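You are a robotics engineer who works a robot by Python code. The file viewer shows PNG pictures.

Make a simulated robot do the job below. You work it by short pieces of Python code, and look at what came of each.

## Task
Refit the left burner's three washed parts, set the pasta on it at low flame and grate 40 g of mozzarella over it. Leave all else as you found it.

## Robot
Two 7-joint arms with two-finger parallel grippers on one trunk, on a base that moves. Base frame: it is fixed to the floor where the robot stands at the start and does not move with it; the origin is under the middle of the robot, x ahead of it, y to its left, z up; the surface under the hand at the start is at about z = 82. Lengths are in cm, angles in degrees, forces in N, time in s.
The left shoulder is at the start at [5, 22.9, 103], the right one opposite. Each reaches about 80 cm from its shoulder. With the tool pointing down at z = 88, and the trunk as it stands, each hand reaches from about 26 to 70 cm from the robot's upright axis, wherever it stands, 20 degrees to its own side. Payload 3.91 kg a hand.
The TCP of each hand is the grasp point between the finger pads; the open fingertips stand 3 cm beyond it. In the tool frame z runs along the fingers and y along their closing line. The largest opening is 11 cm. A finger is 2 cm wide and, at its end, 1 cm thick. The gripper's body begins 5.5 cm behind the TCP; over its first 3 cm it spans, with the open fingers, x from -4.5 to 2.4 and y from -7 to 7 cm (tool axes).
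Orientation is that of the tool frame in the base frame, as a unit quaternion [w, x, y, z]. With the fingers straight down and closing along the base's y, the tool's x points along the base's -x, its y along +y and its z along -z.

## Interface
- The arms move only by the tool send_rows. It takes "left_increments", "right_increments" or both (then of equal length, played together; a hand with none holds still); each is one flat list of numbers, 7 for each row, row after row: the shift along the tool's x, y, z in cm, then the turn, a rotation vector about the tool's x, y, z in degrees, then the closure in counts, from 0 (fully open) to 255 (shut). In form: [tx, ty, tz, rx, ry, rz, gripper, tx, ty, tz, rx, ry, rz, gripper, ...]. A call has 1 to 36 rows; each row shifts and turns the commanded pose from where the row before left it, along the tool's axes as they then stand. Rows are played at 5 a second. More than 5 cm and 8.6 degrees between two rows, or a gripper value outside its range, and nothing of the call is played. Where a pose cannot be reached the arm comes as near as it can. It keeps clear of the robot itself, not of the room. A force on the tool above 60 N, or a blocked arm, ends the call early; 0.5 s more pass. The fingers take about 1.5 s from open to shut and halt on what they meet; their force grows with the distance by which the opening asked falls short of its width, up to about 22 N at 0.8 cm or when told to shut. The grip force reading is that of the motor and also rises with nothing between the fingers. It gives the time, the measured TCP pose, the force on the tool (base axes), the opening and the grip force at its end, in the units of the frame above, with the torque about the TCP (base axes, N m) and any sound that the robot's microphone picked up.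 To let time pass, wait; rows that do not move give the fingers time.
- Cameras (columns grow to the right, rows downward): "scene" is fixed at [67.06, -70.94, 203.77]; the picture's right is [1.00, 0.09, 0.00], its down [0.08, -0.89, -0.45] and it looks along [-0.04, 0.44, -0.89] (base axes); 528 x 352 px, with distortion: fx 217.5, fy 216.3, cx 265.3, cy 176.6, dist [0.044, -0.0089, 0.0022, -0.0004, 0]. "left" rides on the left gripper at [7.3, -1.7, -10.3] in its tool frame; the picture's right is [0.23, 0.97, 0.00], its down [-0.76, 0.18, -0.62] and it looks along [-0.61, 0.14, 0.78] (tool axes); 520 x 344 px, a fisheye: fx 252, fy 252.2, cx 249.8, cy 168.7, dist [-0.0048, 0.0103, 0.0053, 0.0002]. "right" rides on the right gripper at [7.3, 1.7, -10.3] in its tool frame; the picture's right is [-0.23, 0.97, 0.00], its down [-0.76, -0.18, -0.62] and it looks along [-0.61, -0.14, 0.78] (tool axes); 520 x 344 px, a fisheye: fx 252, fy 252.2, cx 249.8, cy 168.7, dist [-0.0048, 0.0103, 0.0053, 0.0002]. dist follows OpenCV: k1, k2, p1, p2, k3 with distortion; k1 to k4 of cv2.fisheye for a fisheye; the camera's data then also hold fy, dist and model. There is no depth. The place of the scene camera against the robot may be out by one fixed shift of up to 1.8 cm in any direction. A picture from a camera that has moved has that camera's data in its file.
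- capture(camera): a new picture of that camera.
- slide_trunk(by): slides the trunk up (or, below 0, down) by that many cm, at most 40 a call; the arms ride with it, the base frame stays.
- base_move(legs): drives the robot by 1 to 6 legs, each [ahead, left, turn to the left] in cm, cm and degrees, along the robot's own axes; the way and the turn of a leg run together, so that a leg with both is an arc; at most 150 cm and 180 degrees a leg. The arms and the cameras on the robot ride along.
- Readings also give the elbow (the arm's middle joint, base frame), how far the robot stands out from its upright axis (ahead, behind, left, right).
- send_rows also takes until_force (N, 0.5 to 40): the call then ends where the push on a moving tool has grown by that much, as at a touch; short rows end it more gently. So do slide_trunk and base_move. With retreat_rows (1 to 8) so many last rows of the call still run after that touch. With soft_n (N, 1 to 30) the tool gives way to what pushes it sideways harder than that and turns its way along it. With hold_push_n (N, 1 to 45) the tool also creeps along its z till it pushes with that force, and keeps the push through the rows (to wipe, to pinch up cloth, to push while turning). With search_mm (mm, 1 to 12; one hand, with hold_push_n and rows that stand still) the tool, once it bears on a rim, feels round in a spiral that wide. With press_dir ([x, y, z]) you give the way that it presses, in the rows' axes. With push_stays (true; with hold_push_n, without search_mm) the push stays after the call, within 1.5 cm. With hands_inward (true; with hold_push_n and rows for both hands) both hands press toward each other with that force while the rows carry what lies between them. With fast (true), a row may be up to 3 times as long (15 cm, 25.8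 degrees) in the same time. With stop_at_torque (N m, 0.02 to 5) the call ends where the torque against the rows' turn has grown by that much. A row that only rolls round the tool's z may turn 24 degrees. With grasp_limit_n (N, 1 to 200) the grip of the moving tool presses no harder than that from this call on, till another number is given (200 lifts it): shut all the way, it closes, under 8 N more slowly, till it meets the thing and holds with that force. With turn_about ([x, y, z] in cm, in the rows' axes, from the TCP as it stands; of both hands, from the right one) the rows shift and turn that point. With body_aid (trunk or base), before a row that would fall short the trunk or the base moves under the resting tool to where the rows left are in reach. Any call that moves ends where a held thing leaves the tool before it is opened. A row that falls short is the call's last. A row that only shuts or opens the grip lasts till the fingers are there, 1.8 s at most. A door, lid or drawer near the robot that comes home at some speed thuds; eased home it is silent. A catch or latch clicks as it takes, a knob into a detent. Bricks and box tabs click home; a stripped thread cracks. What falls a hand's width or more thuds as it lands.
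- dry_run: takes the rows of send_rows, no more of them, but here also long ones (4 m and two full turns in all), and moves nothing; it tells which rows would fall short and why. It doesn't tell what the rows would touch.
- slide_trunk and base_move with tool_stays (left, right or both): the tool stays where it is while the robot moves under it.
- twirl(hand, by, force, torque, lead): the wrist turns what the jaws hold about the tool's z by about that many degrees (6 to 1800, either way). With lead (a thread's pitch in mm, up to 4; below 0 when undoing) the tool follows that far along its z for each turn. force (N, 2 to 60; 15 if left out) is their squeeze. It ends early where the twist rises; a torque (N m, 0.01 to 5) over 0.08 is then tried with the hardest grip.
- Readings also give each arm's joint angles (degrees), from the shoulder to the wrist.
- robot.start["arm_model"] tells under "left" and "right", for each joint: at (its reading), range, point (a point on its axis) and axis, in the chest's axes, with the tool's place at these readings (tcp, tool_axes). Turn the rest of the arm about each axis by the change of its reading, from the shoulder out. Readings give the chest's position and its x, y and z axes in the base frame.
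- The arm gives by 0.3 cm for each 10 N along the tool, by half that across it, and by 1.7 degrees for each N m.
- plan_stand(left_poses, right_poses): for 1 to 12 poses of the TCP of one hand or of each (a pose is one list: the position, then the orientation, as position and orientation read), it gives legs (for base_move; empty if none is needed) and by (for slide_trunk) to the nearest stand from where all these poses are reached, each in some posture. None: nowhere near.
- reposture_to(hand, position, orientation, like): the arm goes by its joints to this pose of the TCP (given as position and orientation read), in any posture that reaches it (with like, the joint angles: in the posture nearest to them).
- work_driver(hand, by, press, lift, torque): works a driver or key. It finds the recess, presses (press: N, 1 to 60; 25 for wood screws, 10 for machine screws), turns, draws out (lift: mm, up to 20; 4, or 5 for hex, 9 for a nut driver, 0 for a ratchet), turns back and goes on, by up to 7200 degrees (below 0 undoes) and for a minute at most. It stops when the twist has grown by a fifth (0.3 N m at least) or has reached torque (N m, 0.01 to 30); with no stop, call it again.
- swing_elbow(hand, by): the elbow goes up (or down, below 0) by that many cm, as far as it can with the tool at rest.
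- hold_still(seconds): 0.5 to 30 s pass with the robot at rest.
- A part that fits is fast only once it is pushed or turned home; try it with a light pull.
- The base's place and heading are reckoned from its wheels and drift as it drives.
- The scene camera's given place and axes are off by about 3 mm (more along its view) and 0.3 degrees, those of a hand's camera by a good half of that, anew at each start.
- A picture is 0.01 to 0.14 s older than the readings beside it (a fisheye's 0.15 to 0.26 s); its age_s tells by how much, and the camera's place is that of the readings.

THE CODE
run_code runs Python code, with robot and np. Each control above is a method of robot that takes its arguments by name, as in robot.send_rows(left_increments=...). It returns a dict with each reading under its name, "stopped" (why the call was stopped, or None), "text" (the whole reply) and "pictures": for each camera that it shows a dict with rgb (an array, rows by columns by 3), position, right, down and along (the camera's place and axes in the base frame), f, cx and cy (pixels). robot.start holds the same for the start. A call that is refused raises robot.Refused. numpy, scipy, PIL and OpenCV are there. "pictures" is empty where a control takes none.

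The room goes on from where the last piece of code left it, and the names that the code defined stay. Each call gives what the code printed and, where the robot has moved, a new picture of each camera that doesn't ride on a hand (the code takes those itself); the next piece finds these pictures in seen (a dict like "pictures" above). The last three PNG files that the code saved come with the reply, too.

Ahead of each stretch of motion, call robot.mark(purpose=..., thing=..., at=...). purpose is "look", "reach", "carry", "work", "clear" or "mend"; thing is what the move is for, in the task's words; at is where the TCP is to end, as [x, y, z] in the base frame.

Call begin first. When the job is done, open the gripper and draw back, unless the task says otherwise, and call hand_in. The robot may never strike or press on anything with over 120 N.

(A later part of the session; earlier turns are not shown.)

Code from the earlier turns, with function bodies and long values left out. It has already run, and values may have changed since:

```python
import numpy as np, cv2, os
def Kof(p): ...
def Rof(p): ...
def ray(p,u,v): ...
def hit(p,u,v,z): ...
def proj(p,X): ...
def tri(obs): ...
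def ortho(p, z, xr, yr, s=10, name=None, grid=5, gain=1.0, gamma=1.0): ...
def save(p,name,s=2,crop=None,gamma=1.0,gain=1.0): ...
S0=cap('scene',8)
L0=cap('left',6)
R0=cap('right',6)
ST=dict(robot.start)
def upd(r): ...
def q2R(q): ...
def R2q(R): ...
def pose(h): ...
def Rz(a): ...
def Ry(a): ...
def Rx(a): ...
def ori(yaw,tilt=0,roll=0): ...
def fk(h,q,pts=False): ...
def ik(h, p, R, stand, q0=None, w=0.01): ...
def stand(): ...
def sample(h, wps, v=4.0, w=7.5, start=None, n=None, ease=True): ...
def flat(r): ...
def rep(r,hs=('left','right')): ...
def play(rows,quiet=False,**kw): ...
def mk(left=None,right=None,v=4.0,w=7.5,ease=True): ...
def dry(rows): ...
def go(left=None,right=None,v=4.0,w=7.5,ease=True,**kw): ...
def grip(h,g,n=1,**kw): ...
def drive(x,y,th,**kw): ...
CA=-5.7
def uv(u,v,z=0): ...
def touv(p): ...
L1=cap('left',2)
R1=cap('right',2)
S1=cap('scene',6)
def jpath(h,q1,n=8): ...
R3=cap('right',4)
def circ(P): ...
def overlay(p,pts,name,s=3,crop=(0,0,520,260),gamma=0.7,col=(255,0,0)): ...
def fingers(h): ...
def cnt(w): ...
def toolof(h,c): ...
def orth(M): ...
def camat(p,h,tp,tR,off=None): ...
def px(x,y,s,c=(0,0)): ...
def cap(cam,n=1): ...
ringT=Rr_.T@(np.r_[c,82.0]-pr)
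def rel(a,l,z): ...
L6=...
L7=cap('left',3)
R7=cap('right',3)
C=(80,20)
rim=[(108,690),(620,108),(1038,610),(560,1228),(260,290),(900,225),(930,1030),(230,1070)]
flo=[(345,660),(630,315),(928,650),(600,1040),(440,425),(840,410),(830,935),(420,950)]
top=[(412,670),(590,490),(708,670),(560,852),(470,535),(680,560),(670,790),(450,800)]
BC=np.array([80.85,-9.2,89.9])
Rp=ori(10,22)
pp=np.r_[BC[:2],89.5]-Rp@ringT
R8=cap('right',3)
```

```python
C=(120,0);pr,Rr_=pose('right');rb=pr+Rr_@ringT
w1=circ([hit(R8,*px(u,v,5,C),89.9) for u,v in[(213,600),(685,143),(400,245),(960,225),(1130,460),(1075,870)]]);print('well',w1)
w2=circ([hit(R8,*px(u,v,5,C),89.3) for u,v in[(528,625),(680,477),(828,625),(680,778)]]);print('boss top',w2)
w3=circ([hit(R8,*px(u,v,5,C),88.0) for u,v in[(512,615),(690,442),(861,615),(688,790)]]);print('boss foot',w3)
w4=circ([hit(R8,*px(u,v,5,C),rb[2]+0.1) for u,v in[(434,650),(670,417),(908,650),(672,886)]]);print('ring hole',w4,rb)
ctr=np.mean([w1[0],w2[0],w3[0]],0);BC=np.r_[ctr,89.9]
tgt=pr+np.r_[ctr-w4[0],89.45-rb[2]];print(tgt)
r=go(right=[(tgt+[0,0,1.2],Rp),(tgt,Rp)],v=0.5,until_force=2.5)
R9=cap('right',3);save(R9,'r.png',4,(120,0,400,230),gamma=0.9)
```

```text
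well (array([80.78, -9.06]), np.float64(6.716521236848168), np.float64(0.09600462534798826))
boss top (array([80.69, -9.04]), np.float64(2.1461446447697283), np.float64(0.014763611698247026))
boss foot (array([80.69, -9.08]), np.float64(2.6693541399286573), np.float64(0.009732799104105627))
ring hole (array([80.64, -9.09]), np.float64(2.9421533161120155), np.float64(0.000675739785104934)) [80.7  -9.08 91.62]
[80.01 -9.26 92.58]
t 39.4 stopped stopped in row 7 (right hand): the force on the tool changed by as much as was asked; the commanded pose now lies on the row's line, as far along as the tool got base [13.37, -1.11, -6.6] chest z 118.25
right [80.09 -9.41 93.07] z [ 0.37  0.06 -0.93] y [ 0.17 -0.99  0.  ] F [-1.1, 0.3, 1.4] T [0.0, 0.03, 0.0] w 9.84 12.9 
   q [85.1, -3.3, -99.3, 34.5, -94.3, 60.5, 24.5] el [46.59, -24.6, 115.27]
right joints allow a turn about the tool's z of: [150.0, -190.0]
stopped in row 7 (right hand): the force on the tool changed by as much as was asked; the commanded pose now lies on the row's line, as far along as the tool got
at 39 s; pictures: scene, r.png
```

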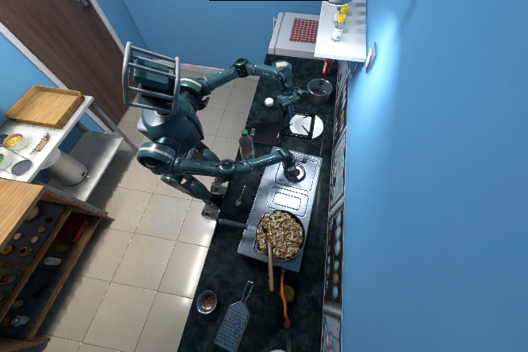

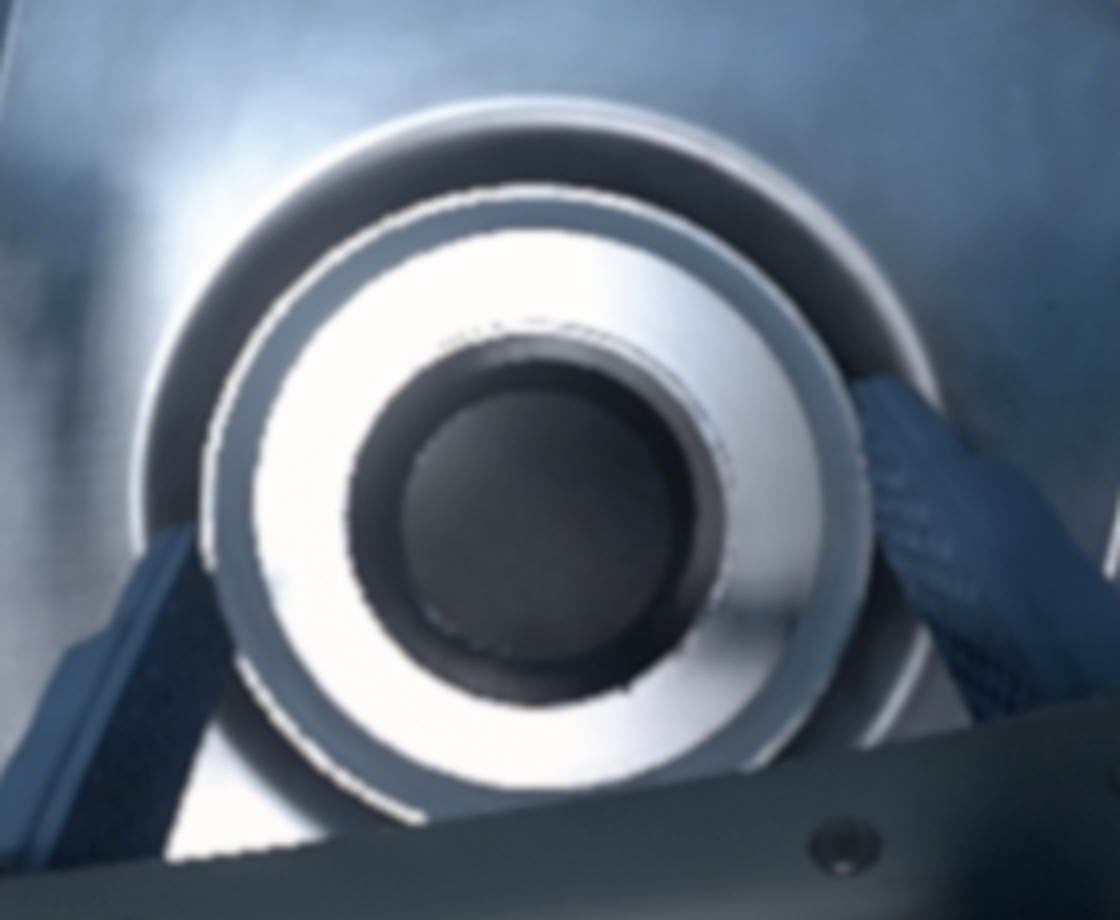

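```python
r=upd(robot.hold_still(seconds=0.6));rep(r)
C=(120,0);R9=cap('right',2);pr,Rr_=pose('right');rb=pr+Rr_@ringT;print(rb)
for z in(89,89.5,90,90.5):
    print(z,circ([hit(R9,*px(u,v,4,C),z) for u,v in[(402,522),(538,388),(672,522),(538,660)]]),circ([hit(R8,*px(u,v,5,C),z) for u,v in[(528,625),(680,477),(828,625),(680,778)]]),circ([hit(R7,*px(u,v,12,(80,20)),z) for u,v in top])[:2])
```

```text
t 40.0 stopped None base [13.37, -1.11, -6.6] chest z 118.26
left [ 74.8   16.65 113.08] z [ 0.26 -0.33 -0.91] y [-0.79 -0.62 -0.  ] F [-0.3, 0.1, -2.2] T [0.12, 0.1, -0.02] w 0.38 22.1 
   q [96.0, 45.5, -77.1, 76.3, -84.0, 83.5, -13.6] el [46.11, 38.87, 121.14]
right [80.09 -9.41 93.07] z [ 0.37  0.06 -0.93] y [ 0.17 -0.99  0.  ] F [-0.4, 0.2, 0.0] T [-0.03, -0.02, -0.02] w 9.84 13.2 
   q [85.1, -3.3, -99.4, 34.5, -94.4, 60.5, 24.5] el [46.59, -24.6, 115.27]
[80.87 -9.23 89.94]
89 (array([80.65, -9.18]), np.float64(2.2461714962827215), np.float64(0.0218796285786369)) (array([80.65, -9.02]), np.float64(2.1825468460548176), np.float64(0.015014027235520366)) (array([80.98, -9.  ]), np.float64(2.2283248839372094))
89.5 (array([80.73, -9.22]), np.float64(2.1773248597914785), np.float64(0.02120900354664146)) (array([80.71, -9.05]), np.float64(2.1218765105776765), np.float64(0.0145966680083216)) (array([80.85, -9.29]), np.float64(2.194561490168592))
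90 (array([80.8 , -9.26]), np.float64(2.1084782233035986), np.float64(0.020538378510930766)) (array([80.77, -9.09]), np.float64(2.0612061751016357), np.float64(0.014179308780236877)) (array([80.71, -9.57]), np.float64(2.160798096398102))
90.5 (array([80.87, -9.3 ]), np.float64(2.0396315868127615), np.float64(0.01986775347811376)) (array([80.84, -9.12]), np.float64(2.000535839627685), np.float64(0.013761949550266994)) (array([80.57, -9.86]), np.float64(2.1270347026271597))
at 40 s; pictures: scene
```

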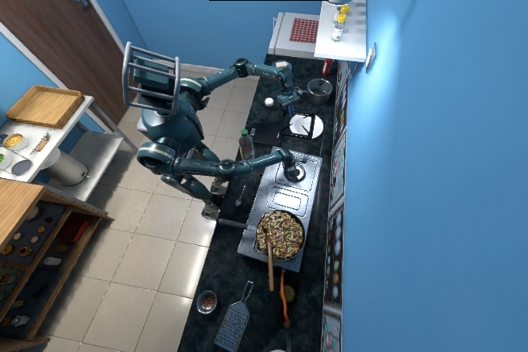

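```python
robot.mark(purpose='clear',thing="burner's steel ring",at=flat(pr+[-3,-2,12]))
r=grip('right',4)
Ra=cap('right',3);save(Ra,'r.png',4,(120,0,400,230),gamma=0.9)
```

```text
t 40.6 stopped None base [13.37, -1.1, -6.6] chest z 118.26
right [80.14 -9.09 92.97] z [ 0.37  0.07 -0.93] y [ 0.18 -0.98 -0.01] F [0.9, 4.7, 0.8] T [0.11, -0.06, 0.13] w 10.77 0.0 
   q [85.1, -3.5, -99.2, 34.4, -94.2, 60.3, 24.3] el [46.68, -24.36, 115.57]
right joints allow a turn about the tool's z of: [150.0, -190.0]
at 41 s; pictures: scene, r.png
```

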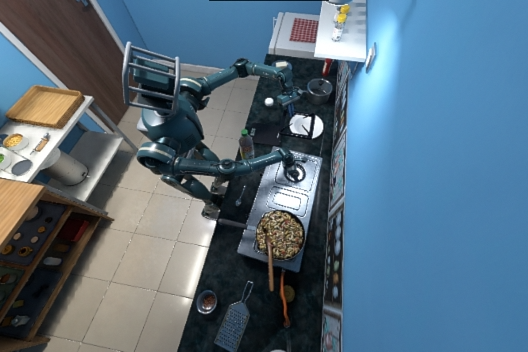

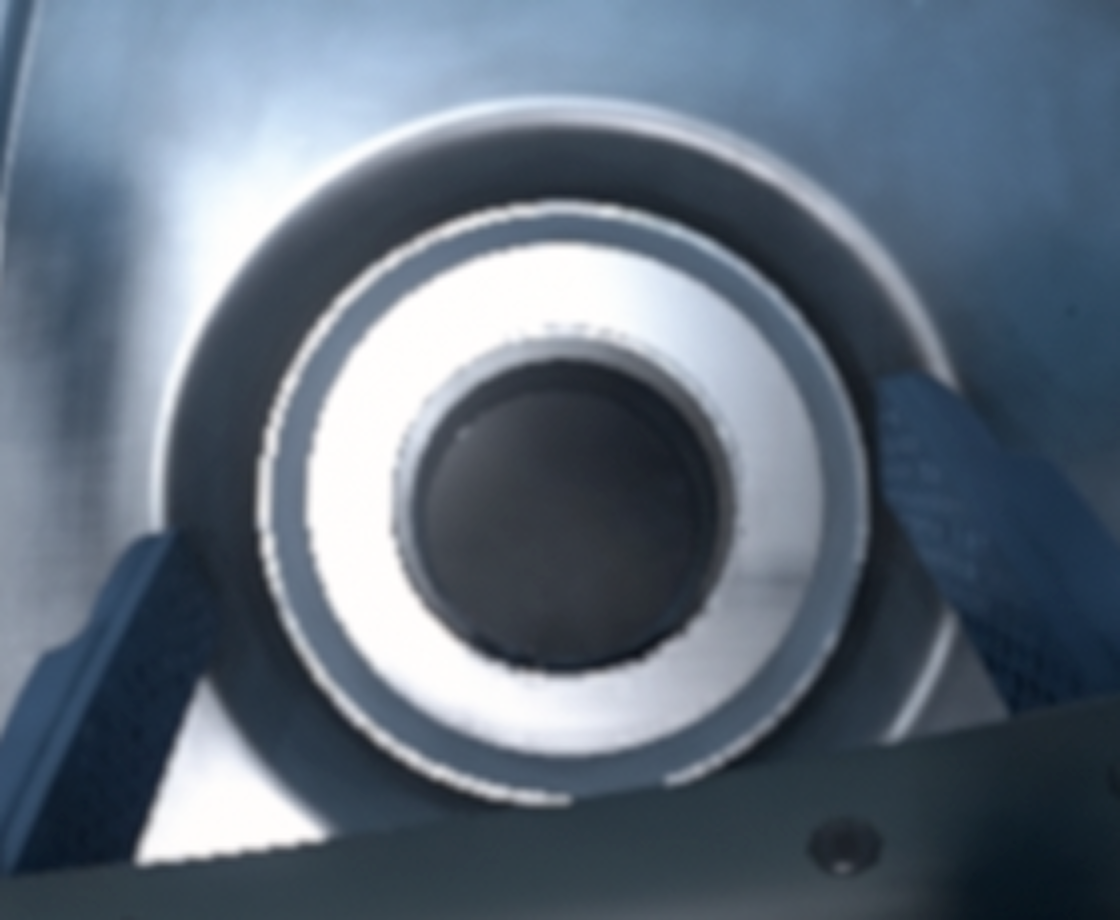

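```python
pr,Rr_=pose('right')
cr=rel(56,-30,116)
robot.mark(purpose='clear',thing="burner's steel ring",at=flat(cr))
r=go(right=[(pr+[-0.3,0,4],Rp,0),(pr+[-4,-6,16],ori(5,24)),(cr,ori(0,28))],v=3.5)
Rb=cap('right',3);save(Rb,'r.png',3,(0,0,520,260),gamma=0.7)
```

```text
t 44.0 stopped None base [13.36, -1.11, -6.6] chest z 118.29
right [ 65.55 -37.73 116.43] z [ 0.47 -0.   -0.88] y [-0. -1.  0.] F [0.3, -0.1, 0.2] T [-0.01, 0.0, -0.06] w 10.87 0.0 
   q [112.1, 55.3, -93.5, 91.4, -91.1, 80.3, 30.4] el [30.58, -50.59, 125.49]
right joints allow a turn about the tool's z of: [140.0, -200.0]
at 44 s; pictures: scene, r.png
```

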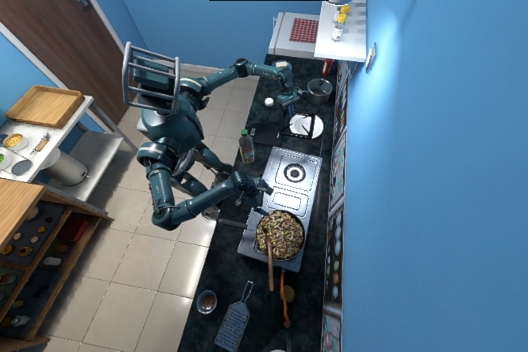

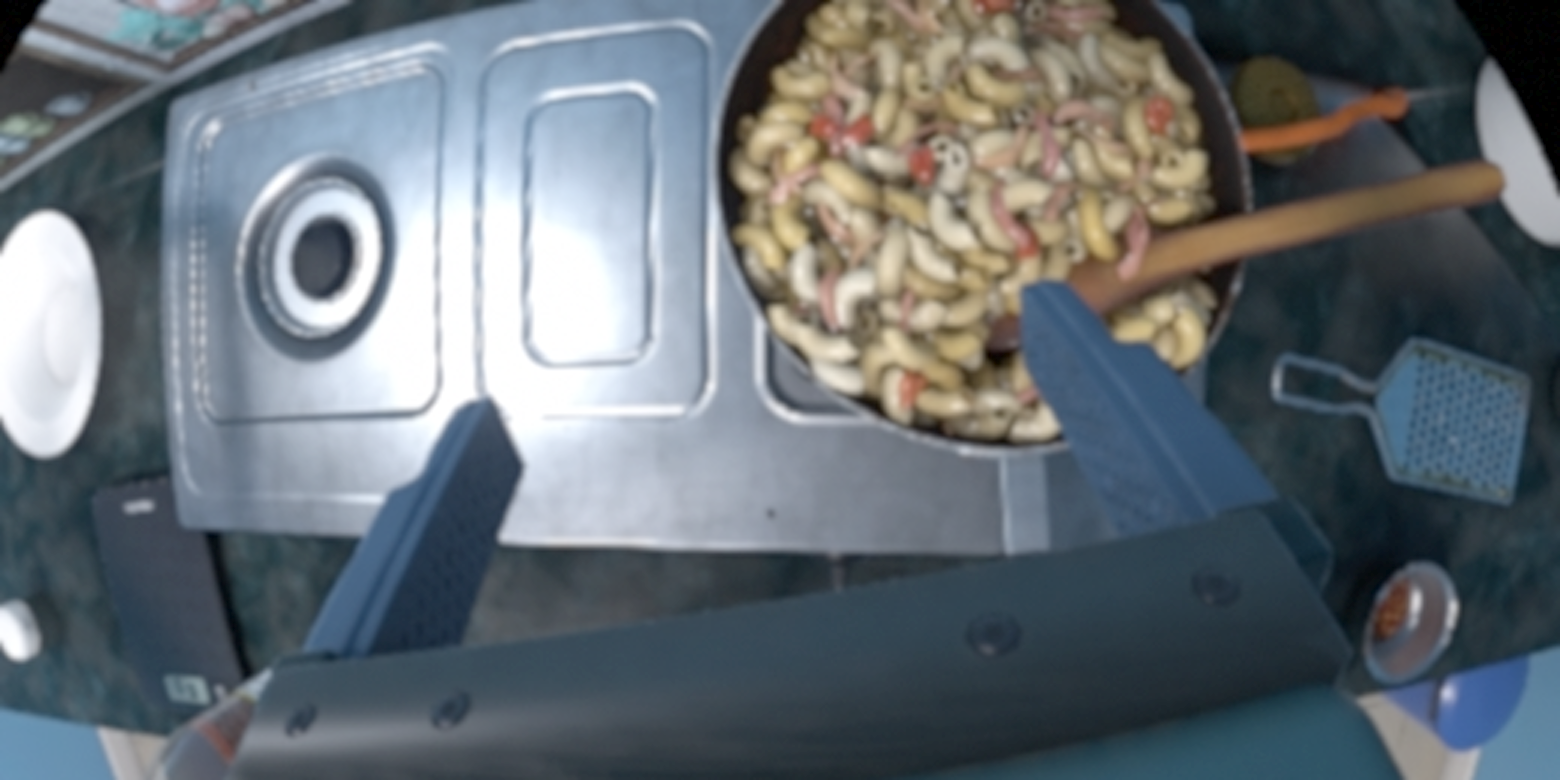

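```python
def shifted(p,d):
    q=dict(p);q['position']=np.array(p['position'])+d;return q
print('speck',hit(Rb,*px(771,513,3),89.9),hit(S0,*px(403,192,10,(215,190)),89.9))
print('burner',hit(Rb,*px(322,257,3),89.3),hit(S0,*px(472,512,24,(275,152)),89.3))
print('grater handle',hit(Rb,*px(1278,377,3),82.5),hit(S0,*px(355,915,10,(215,190)),82.5))
Ss=shifted(S0,[1.3,0.5,0])
print('spatula tip',tri([(Rb,*px(1500,178,3)),(Ss,*px(567,1017,10,(215,190)))]))
print('hose end',tri([(Rb,*px(1398,103,3)),(Ss,*px(718,1340,10,(215,190)))]))
print('head',tri([(Rb,*px(1272,103,3)),(Ss,*px(725,1037,10,(215,190)))]))
for z in(97,98,99,100): print('pan',z,circ([hit(Rb,*px(u,v,3),z) for u,v in[(716,170),(770,10),(1252,200),(1000,455),(790,345),(1190,40),(1215,340)]]),circ([hit(Ss,*px(u,v,10,(215,190)),z) for u,v in[(412,450),(650,200),(900,460),(660,705),(480,265),(830,280),(835,635)]]))
save(Rb,'r.png',12,(395,5,505,75),gamma=0.6)
```

```text
speck [ 59.63 -34.64  89.9 ] [ 58.14 -34.4   89.9 ]
burner [ 80.57 -10.31  89.3 ] [ 78.89 -10.04  89.3 ]
grater handle [ 61.03 -69.65  82.5 ] [ 59.32 -69.43  82.5 ]
spatula tip (array([ 70.98, -72.09, 102.48]), [array([0.1, 0.2]), array([0.1, 0. ])])
hose end (array([ 79.25, -84.36,  84.39]), [array([0.2, 0.5]), array([ 0.2, -0. ])])
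head (array([ 79.22, -72.49,  84.08]), [array([0.4, 1. ]), array([ 0.4, -0.1])])
pan 97 (array([ 73.77, -48.24]), np.float64(12.256036323968042), np.float64(0.17746117129312644)) (array([ 73.49, -47.44]), np.float64(11.937536390836248), np.float64(0.19545466989421634))
pan 98 (array([ 73.56, -47.96]), np.float64(11.871880939917336), np.float64(0.1718987967527319)) (array([ 73.44, -47.65]), np.float64(11.825730299323205), np.float64(0.19362405577124875))
pan 99 (array([ 73.35, -47.68]), np.float64(11.487725555866882), np.float64(0.16633642221258604)) (array([ 73.39, -47.87]), np.float64(11.713924207810315), np.float64(0.19179344164861334))
pan 100 (array([ 73.14, -47.39]), np.float64(11.103570171816235), np.float64(0.160774047672275)) (array([ 73.34, -48.08]), np.float64(11.602118116297506), np.float64(0.1899628275257914))
at 44 s; pictures: r.png
```

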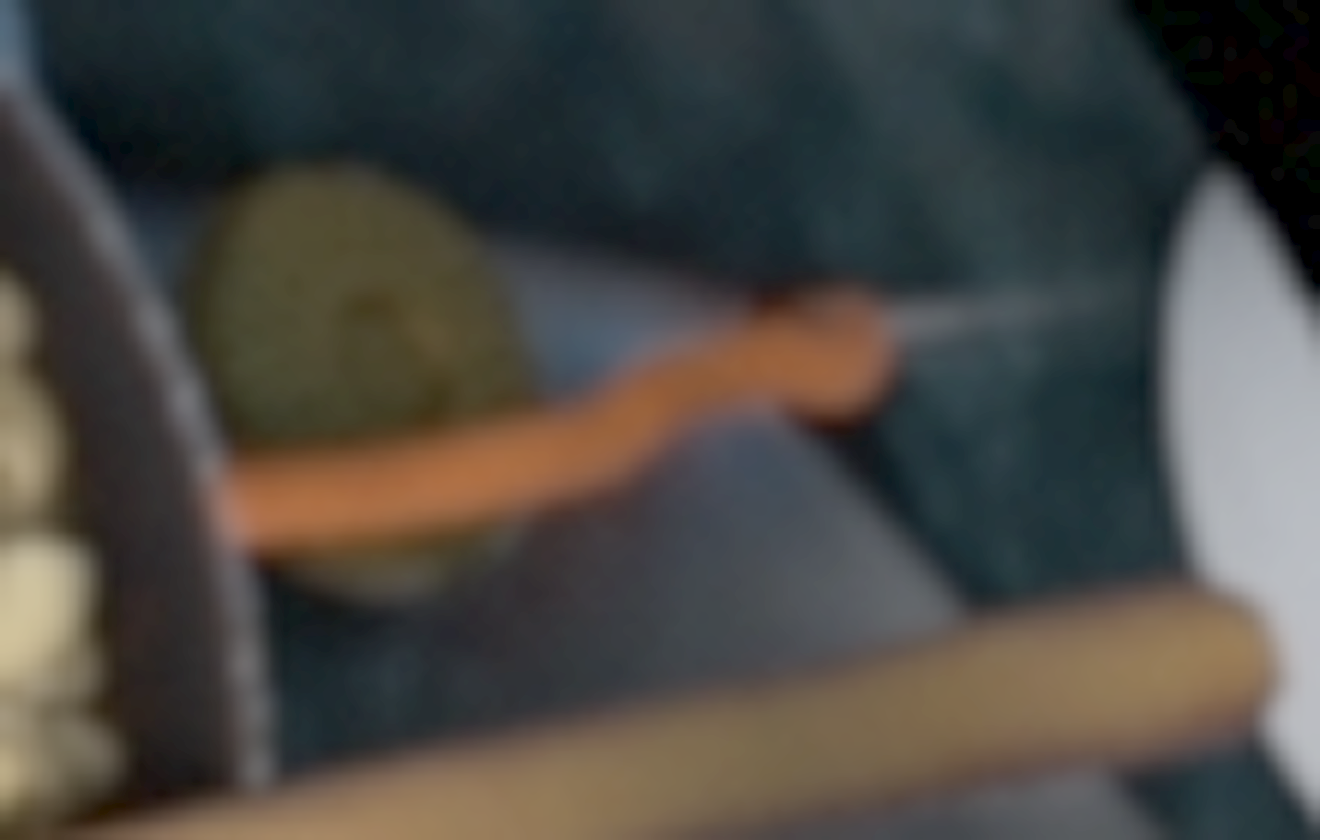

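```python
X,e=tri([(R0,*px(475,308,5)),(R1,*px(220,107,2))]);print('door corner',touv(X),e)
X,e=tri([(R0,*px(780,250,5)),(R1,*px(360,68,2))]);print('handle',touv(X),e)
X,e=tri([(L0,*px(268,197,2)),(L1,*px(312,158,2))]);print('brass handle',touv(X),e)
X,e=tri([(L0,*px(222,238,2)),(L1,*px(280,187,2))]);print('brass handle',touv(X),e)
for z in(0,10,40,75): print(z,touv(hit(R0,*px(475,308,5),z)))
# hose: scene centre line against the hand camera's
hs=[(685,810),(675,870),(668,950),(672,1020),(690,1100),(705,1170),(705,1240),(716,1300)]
hr=np.array([px(u,v,12,(395,5)) for u,v in[(225,508),(300,505),(400,492),(500,468),(590,443),(640,405),(700,368),(780,348),(840,345)]])
hr=np.c_[np.interp(np.linspace(0,8,200),range(9),hr[:,0]),np.interp(np.linspace(0,8,200),range(9),hr[:,1])]
for u,v in hs:
    a=px(u,v,10,(215,190));print(hit(Ss,*a,86),end=' ')
    zs=np.arange(82,90,0.5);print([round(float(np.linalg.norm(proj(Rb,hit(Ss,*a,z))-hr,axis=1).min()),1) for z in zs])
save(R1,'r.png',7,(0,0,240,140),gamma=0.6)
save(L1,'l.png',8,(0,0,140,100),gamma=0.6)
```

```text
door corner [ 45.54 -98.18  12.23] [array([-0.,  0.]), array([-0.,  0.])]
handle [ 40.09 -41.3   77.63] [array([-0.3, -0.4]), array([0.2, 0.4])]
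brass handle [41.46 15.25 64.2 ] [array([0.9, 1. ]), array([-0.7, -0.9])]
brass handle [42.   14.29 73.91] [array([1.6, 1.8]), array([-1.2, -1.5])]
0 [  46.74 -106.78    0.  ]
10 [ 45.75 -99.75  10.  ]
40 [ 42.78 -78.65  40.  ]
75 [ 39.32 -54.03  75.  ]
[ 76.5  -62.97  86.  ] [31.4, 30.2, 29.0, 27.7, 26.4, 25.2, 23.9, 22.5, 21.2, 19.8, 18.5, 17.1, 15.7, 14.3, 13.0, 11.6]
[ 76.14 -65.67  86.  ] [19.4, 18.2, 16.9, 15.6, 14.3, 12.9, 11.6, 10.2, 8.8, 7.3, 5.9, 4.4, 3.0, 1.6, 1.0, 1.5]
[ 75.98 -69.14  86.  ] [6.5, 5.5, 4.6, 4.0, 3.6, 3.2, 2.9, 2.5, 2.2, 1.9, 1.6, 1.4, 1.1, 0.9, 0.6, 0.6]
[ 76.32 -72.04  86.  ] [3.2, 3.0, 2.8, 2.6, 2.4, 2.1, 1.9, 1.8, 1.7, 1.7, 1.6, 1.5, 1.4, 1.4, 1.4, 1.3]
[ 77.32 -75.2   86.  ] [0.2, 0.2, 0.3, 0.4, 0.5, 0.5, 0.5, 0.6, 0.6, 0.6, 0.2, 0.3, 0.8, 1.3, 1.7, 2.2]
[ 78.14 -77.88  86.  ] [1.8, 1.9, 1.9, 1.6, 1.1, 0.6, 0.2, 0.2, 0.6, 1.0, 1.3, 1.4, 1.3, 1.2, 1.2, 0.9]
[ 78.26 -80.55  86.  ] [2.1, 2.4, 2.7, 3.1, 3.4, 3.4, 3.4, 3.3, 3.3, 3.1, 2.7, 2.4, 2.1, 2.5, 3.6, 4.9]
[ 78.84 -82.74  86.  ] [2.7, 2.7, 2.6, 2.6, 2.4, 2.1, 1.8, 1.5, 1.7, 2.8, 4.1, 5.5, 6.9, 8.4, 9.9, 11.4]
at 44 s; pictures: r.png, l.png
```

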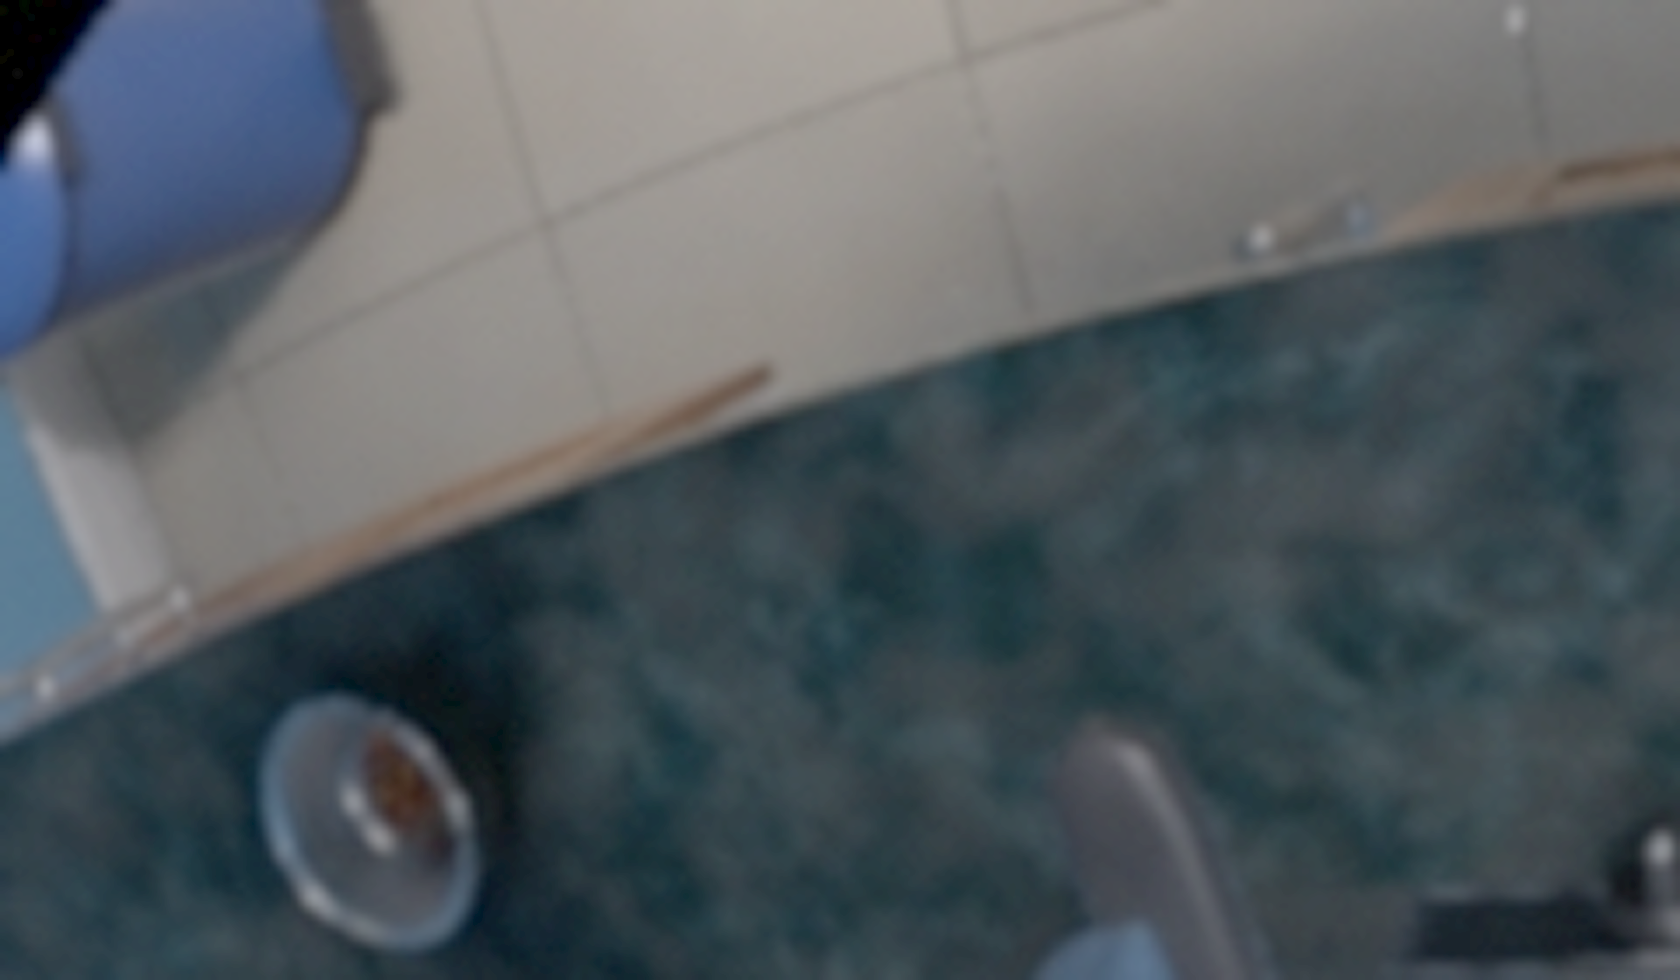

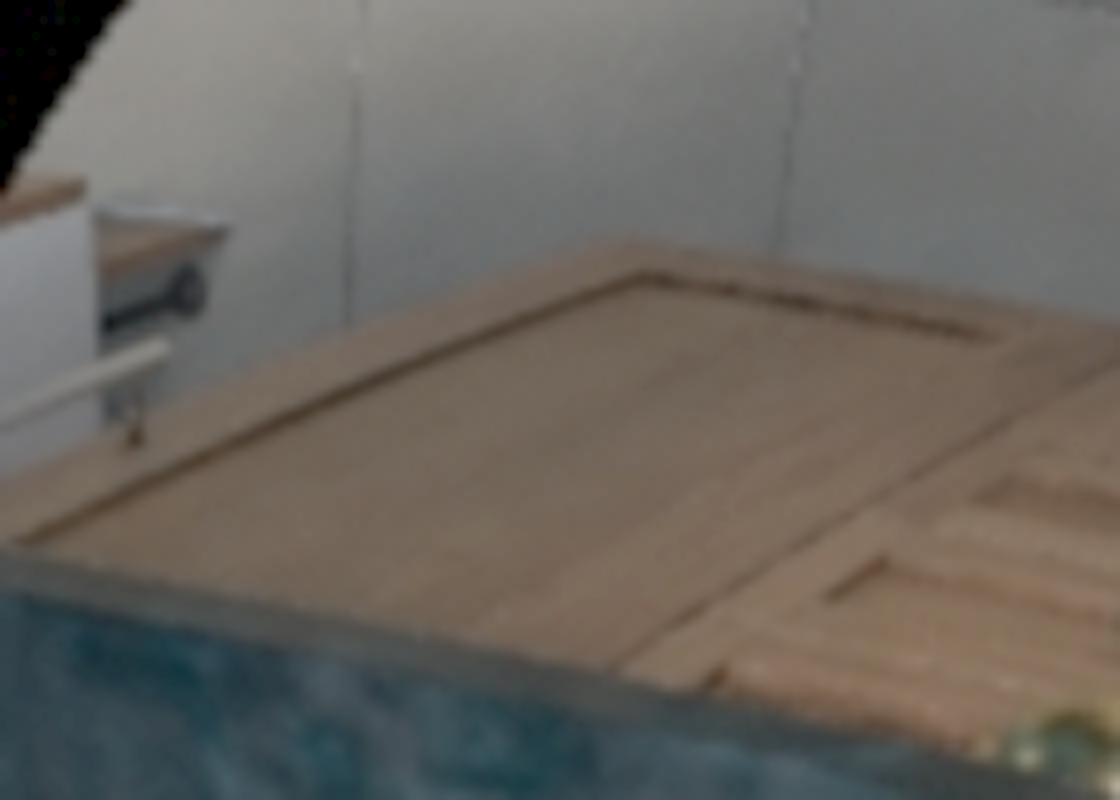

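```python
save(R1,'r.png',8,(0,130,140,344),gamma=0.6);save(R0,'r2.png',8,(0,130,140,344),gamma=0.6)
print(tri([(R0,*px(64,512,2)),(R1,*px(106,436,2))]))
print('white edge',hit(Rb,*px(1478,110,3),83),hit(Ss,*px(835,1050,3),90))
```

```text
(array([  68.26, -103.01,   89.4 ]), [array([-0.1, -0.1]), array([0.1, 0.1])])
white edge [ 79.42 -95.29  83.  ] [ 75.57 -92.74  90.  ]
at 44 s; pictures: r.png, r2.png
```

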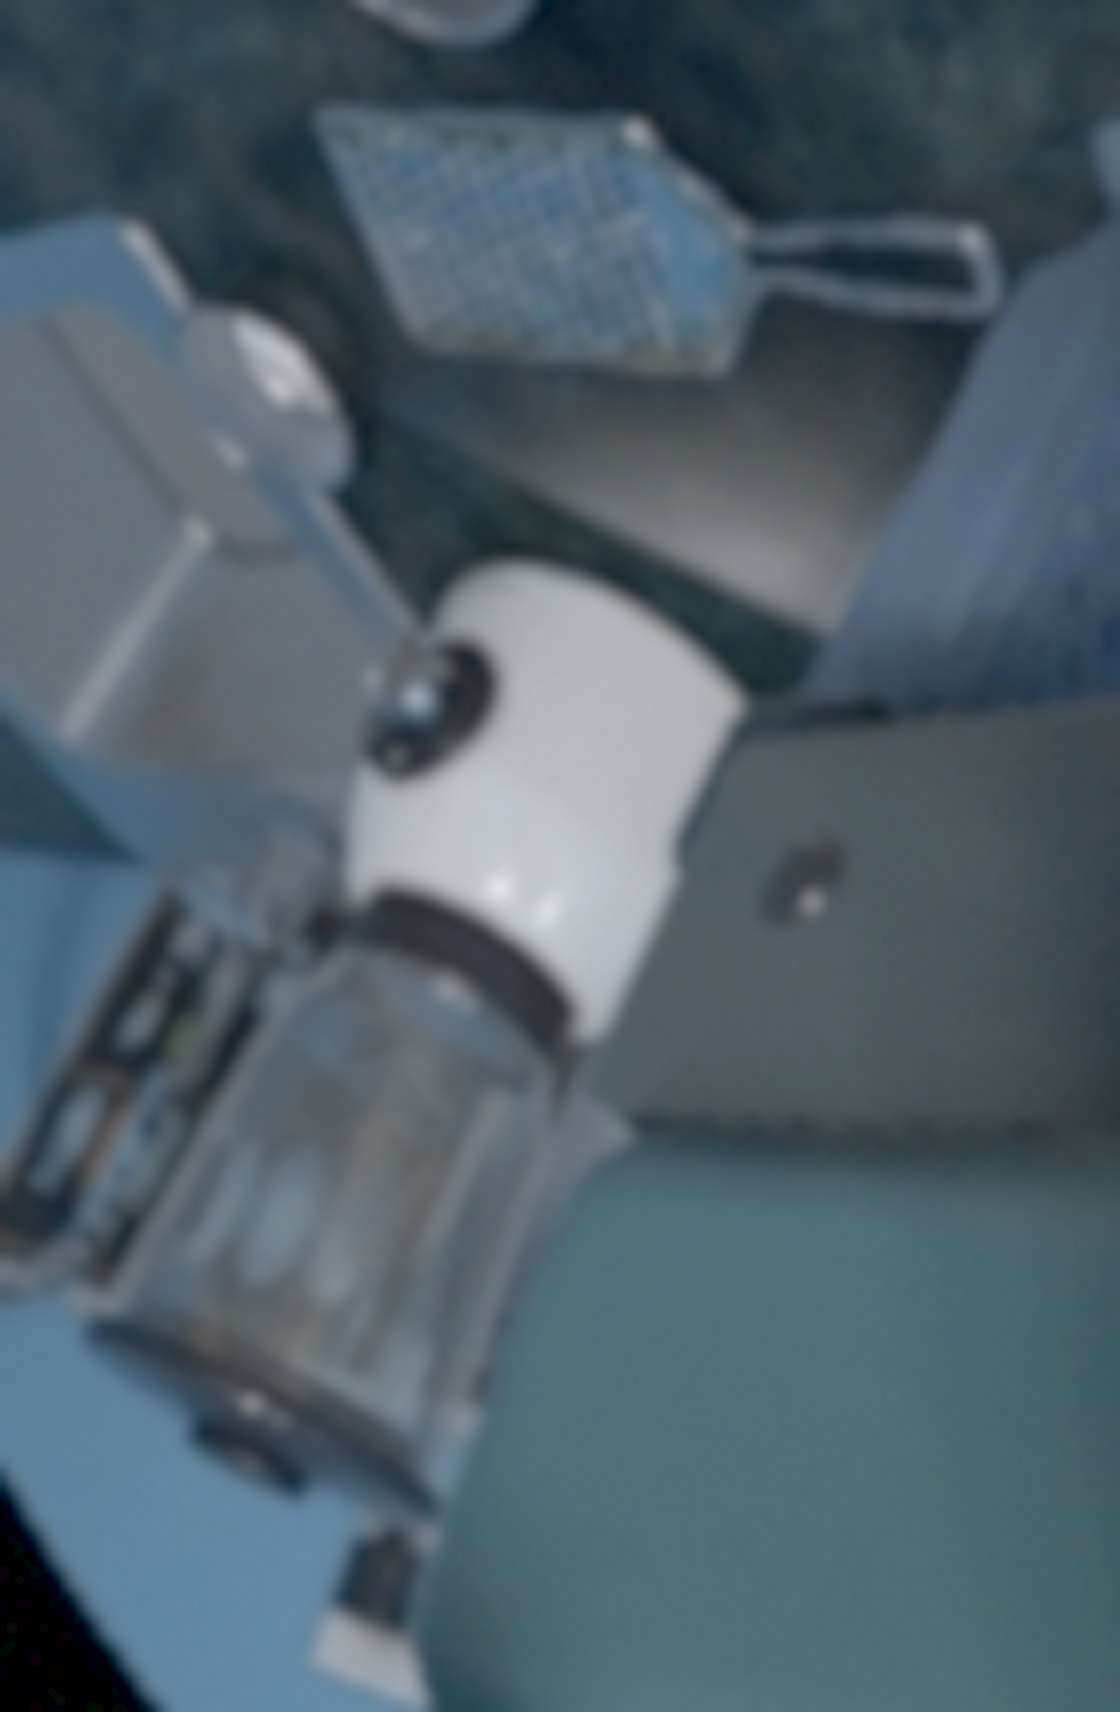

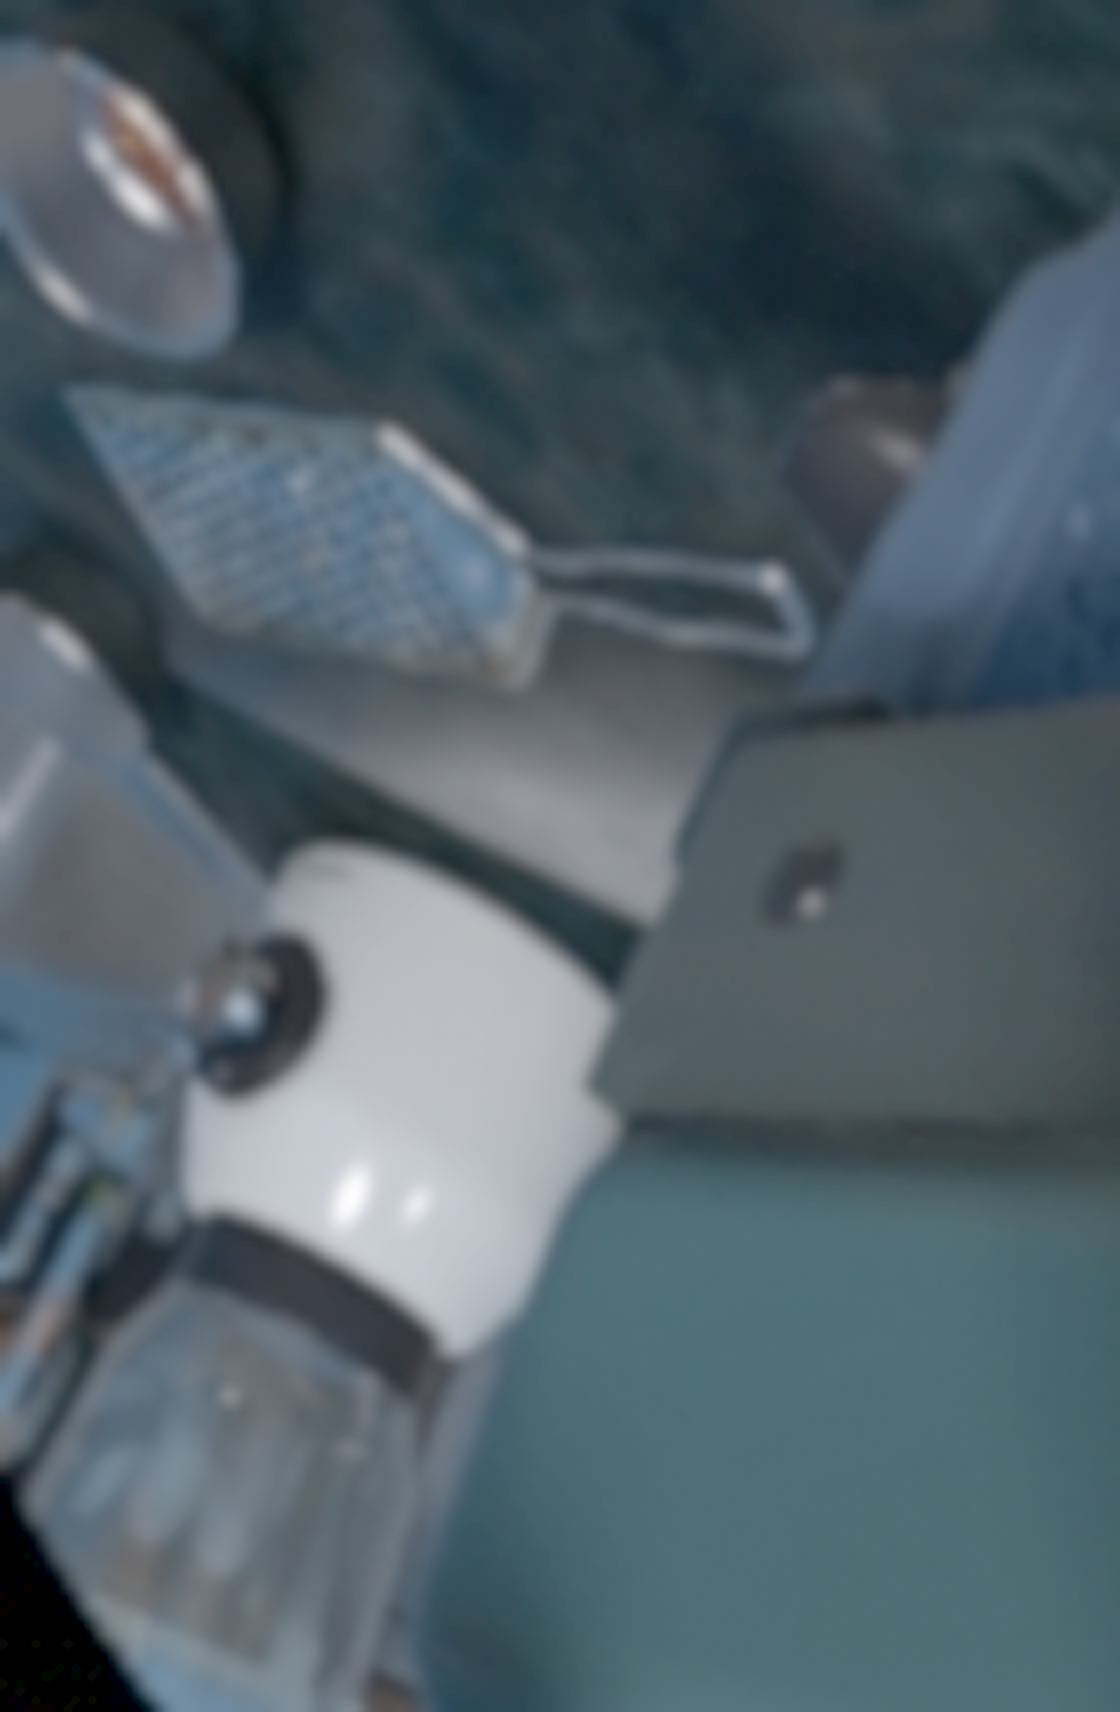

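```python
for nm,a,zs in[('pelvis front',(445,230),(80,85,90)),('pelvis right',(245,425),(80,85,90)),('hip right',(330,510),(70,75,80)),('knee',(700,640),(40,45,50)),('chest',(503,95),(100,110))]:
    print(nm,[hit(S1,*px(*a,8,(120,120)),z) for z in zs])
save(cap('scene',4),'s.png',8,(130,110,260,240),gamma=0.7)
HC=np.array([79.3,-72.6,82.0]);SP=np.array([71.0,-72.1,102.5])
def segd(p,a,b):
    t=np.clip((p-a)@(b-a)/((b-a)@(b-a)),0,1);return np.linalg.norm(p-a-t*(b-a))
for u0,v0,hd in[(16,-68,38),(17,-70,38),(16,-70,45),(17,-66,30)]:
    b=uv(u0,v0);st=(b[0],b[1],CA+hd,118.3);R=ori(10,0);p=HC+[0.4,0,3.3]
    q,e1,e2,el=ik('right',p,R,st,q0=np.array([95,30,-100,60,-90,70,0.]));print(u0,v0,hd,q,round(e1,2),el,segd(SP,el,p-19*R[:,2]))
```

```text
pelvis front [array([-0.83,  6.69, 80.  ]), array([ 1.91,  3.56, 85.  ]), array([ 4.66,  0.42, 90.  ])]
pelvis right [array([-11.35, -12.95,  80.  ]), array([ -8.18, -15.29,  85.  ]), array([ -5.01, -17.63,  90.  ])]
hip right [array([ -8.12, -15.54,  70.  ]), array([ -5.31, -17.61,  75.  ]), array([ -2.5 , -19.68,  80.  ])]
knee [array([ 15.51, -14.02,  40.  ]), array([ 17.09, -15.76,  45.  ]), array([ 18.66, -17.5 ,  50.  ])]
chest [array([ 11.14,   6.27, 100.  ]), array([ 16.53,  -1.17, 110.  ])]
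16 -68 38 [  80.44   40.85 -102.74   47.65  -82.41   71.11   28.65] 0.0 [ 56.22 -88.84 113.76] 6.610851485693404
17 -70 38 [  80.73   39.17 -103.01   48.84  -82.87   71.09   31.6 ] 0.0 [ 57.09 -90.02 113.79] 6.847717352152418
16 -70 45 [  81.45   51.13 -104.83   55.83  -82.15   69.24   33.26] 0.0 [ 57.84 -90.45 114.67] 7.067363361553989
17 -66 30 [  79.78   29.57 -101.18   40.02  -83.23   72.77   24.6 ] 0.0 [ 54.92 -87.28 112.96] 6.176170458767212
at 44 s; pictures: s.png
```

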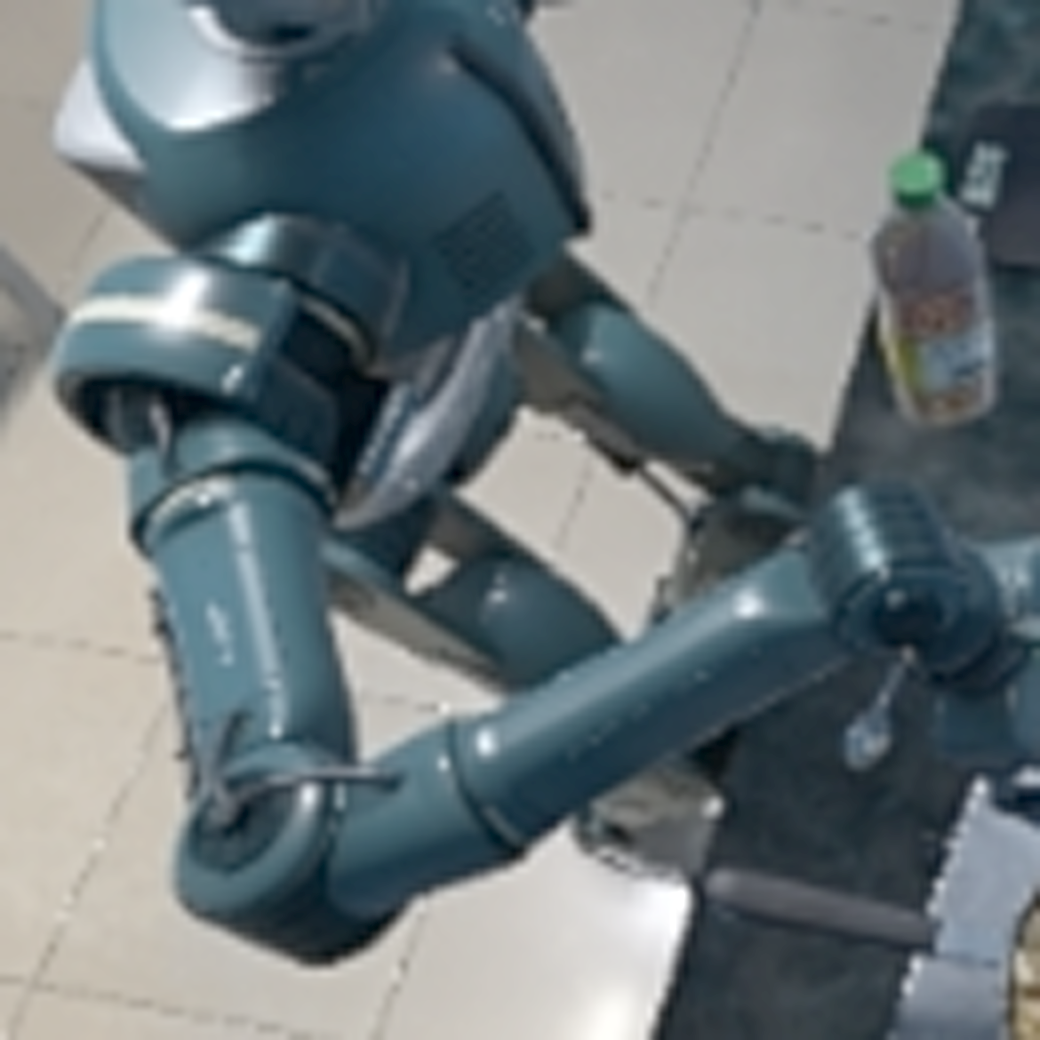

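```python
pl,Rl=pose('left')
robot.mark(purpose='carry',thing="burner's pan support",at=flat(pl+[0,0,6]))
r=go(left=[(pl+[0,0,6],None)],v=3,quiet=True)
b=uv(17,-68)
robot.mark(purpose='reach',thing="burner's brass head",at=[79.7,-72.6,85.3])
r=drive(b[0],b[1],CA+33)
Rc=cap('right',3);save(Rc,'r.png',3,(0,0,520,260),gamma=0.6)
Lc=cap('left',2);save(Lc,'l.png',2,gamma=0.6)
```

```text
t 51.1 stopped None base [10.22, -71.53, 28.5] chest z 118.34
left [ 50.61 -21.48 119.31] z [ 0.4  -0.12 -0.91] y [-0.29 -0.96 -0.  ] F [-0.7, -0.6, -1.9] T [0.04, 0.17, 0.03] w 0.38 22.1 
   q [102.3, 42.0, -75.2, 70.1, -82.4, 90.6, -14.5] el [15.72, -20.57, 124.07]
right [ 74.34 -71.33 116.45] z [ 0.38  0.27 -0.89] y [ 0.57 -0.82  0.  ] F [-0.1, -0.2, 0.9] T [-0.03, -0.02, 0.03] w 10.87 0.1 
   q [112.1, 55.3, -93.5, 91.4, -91.1, 80.4, 30.4] el [53.44, -101.97, 125.36]
[63.9, 29.5, 48.8, 53.6]
at 51 s; pictures: scene, r.png, l.png
```

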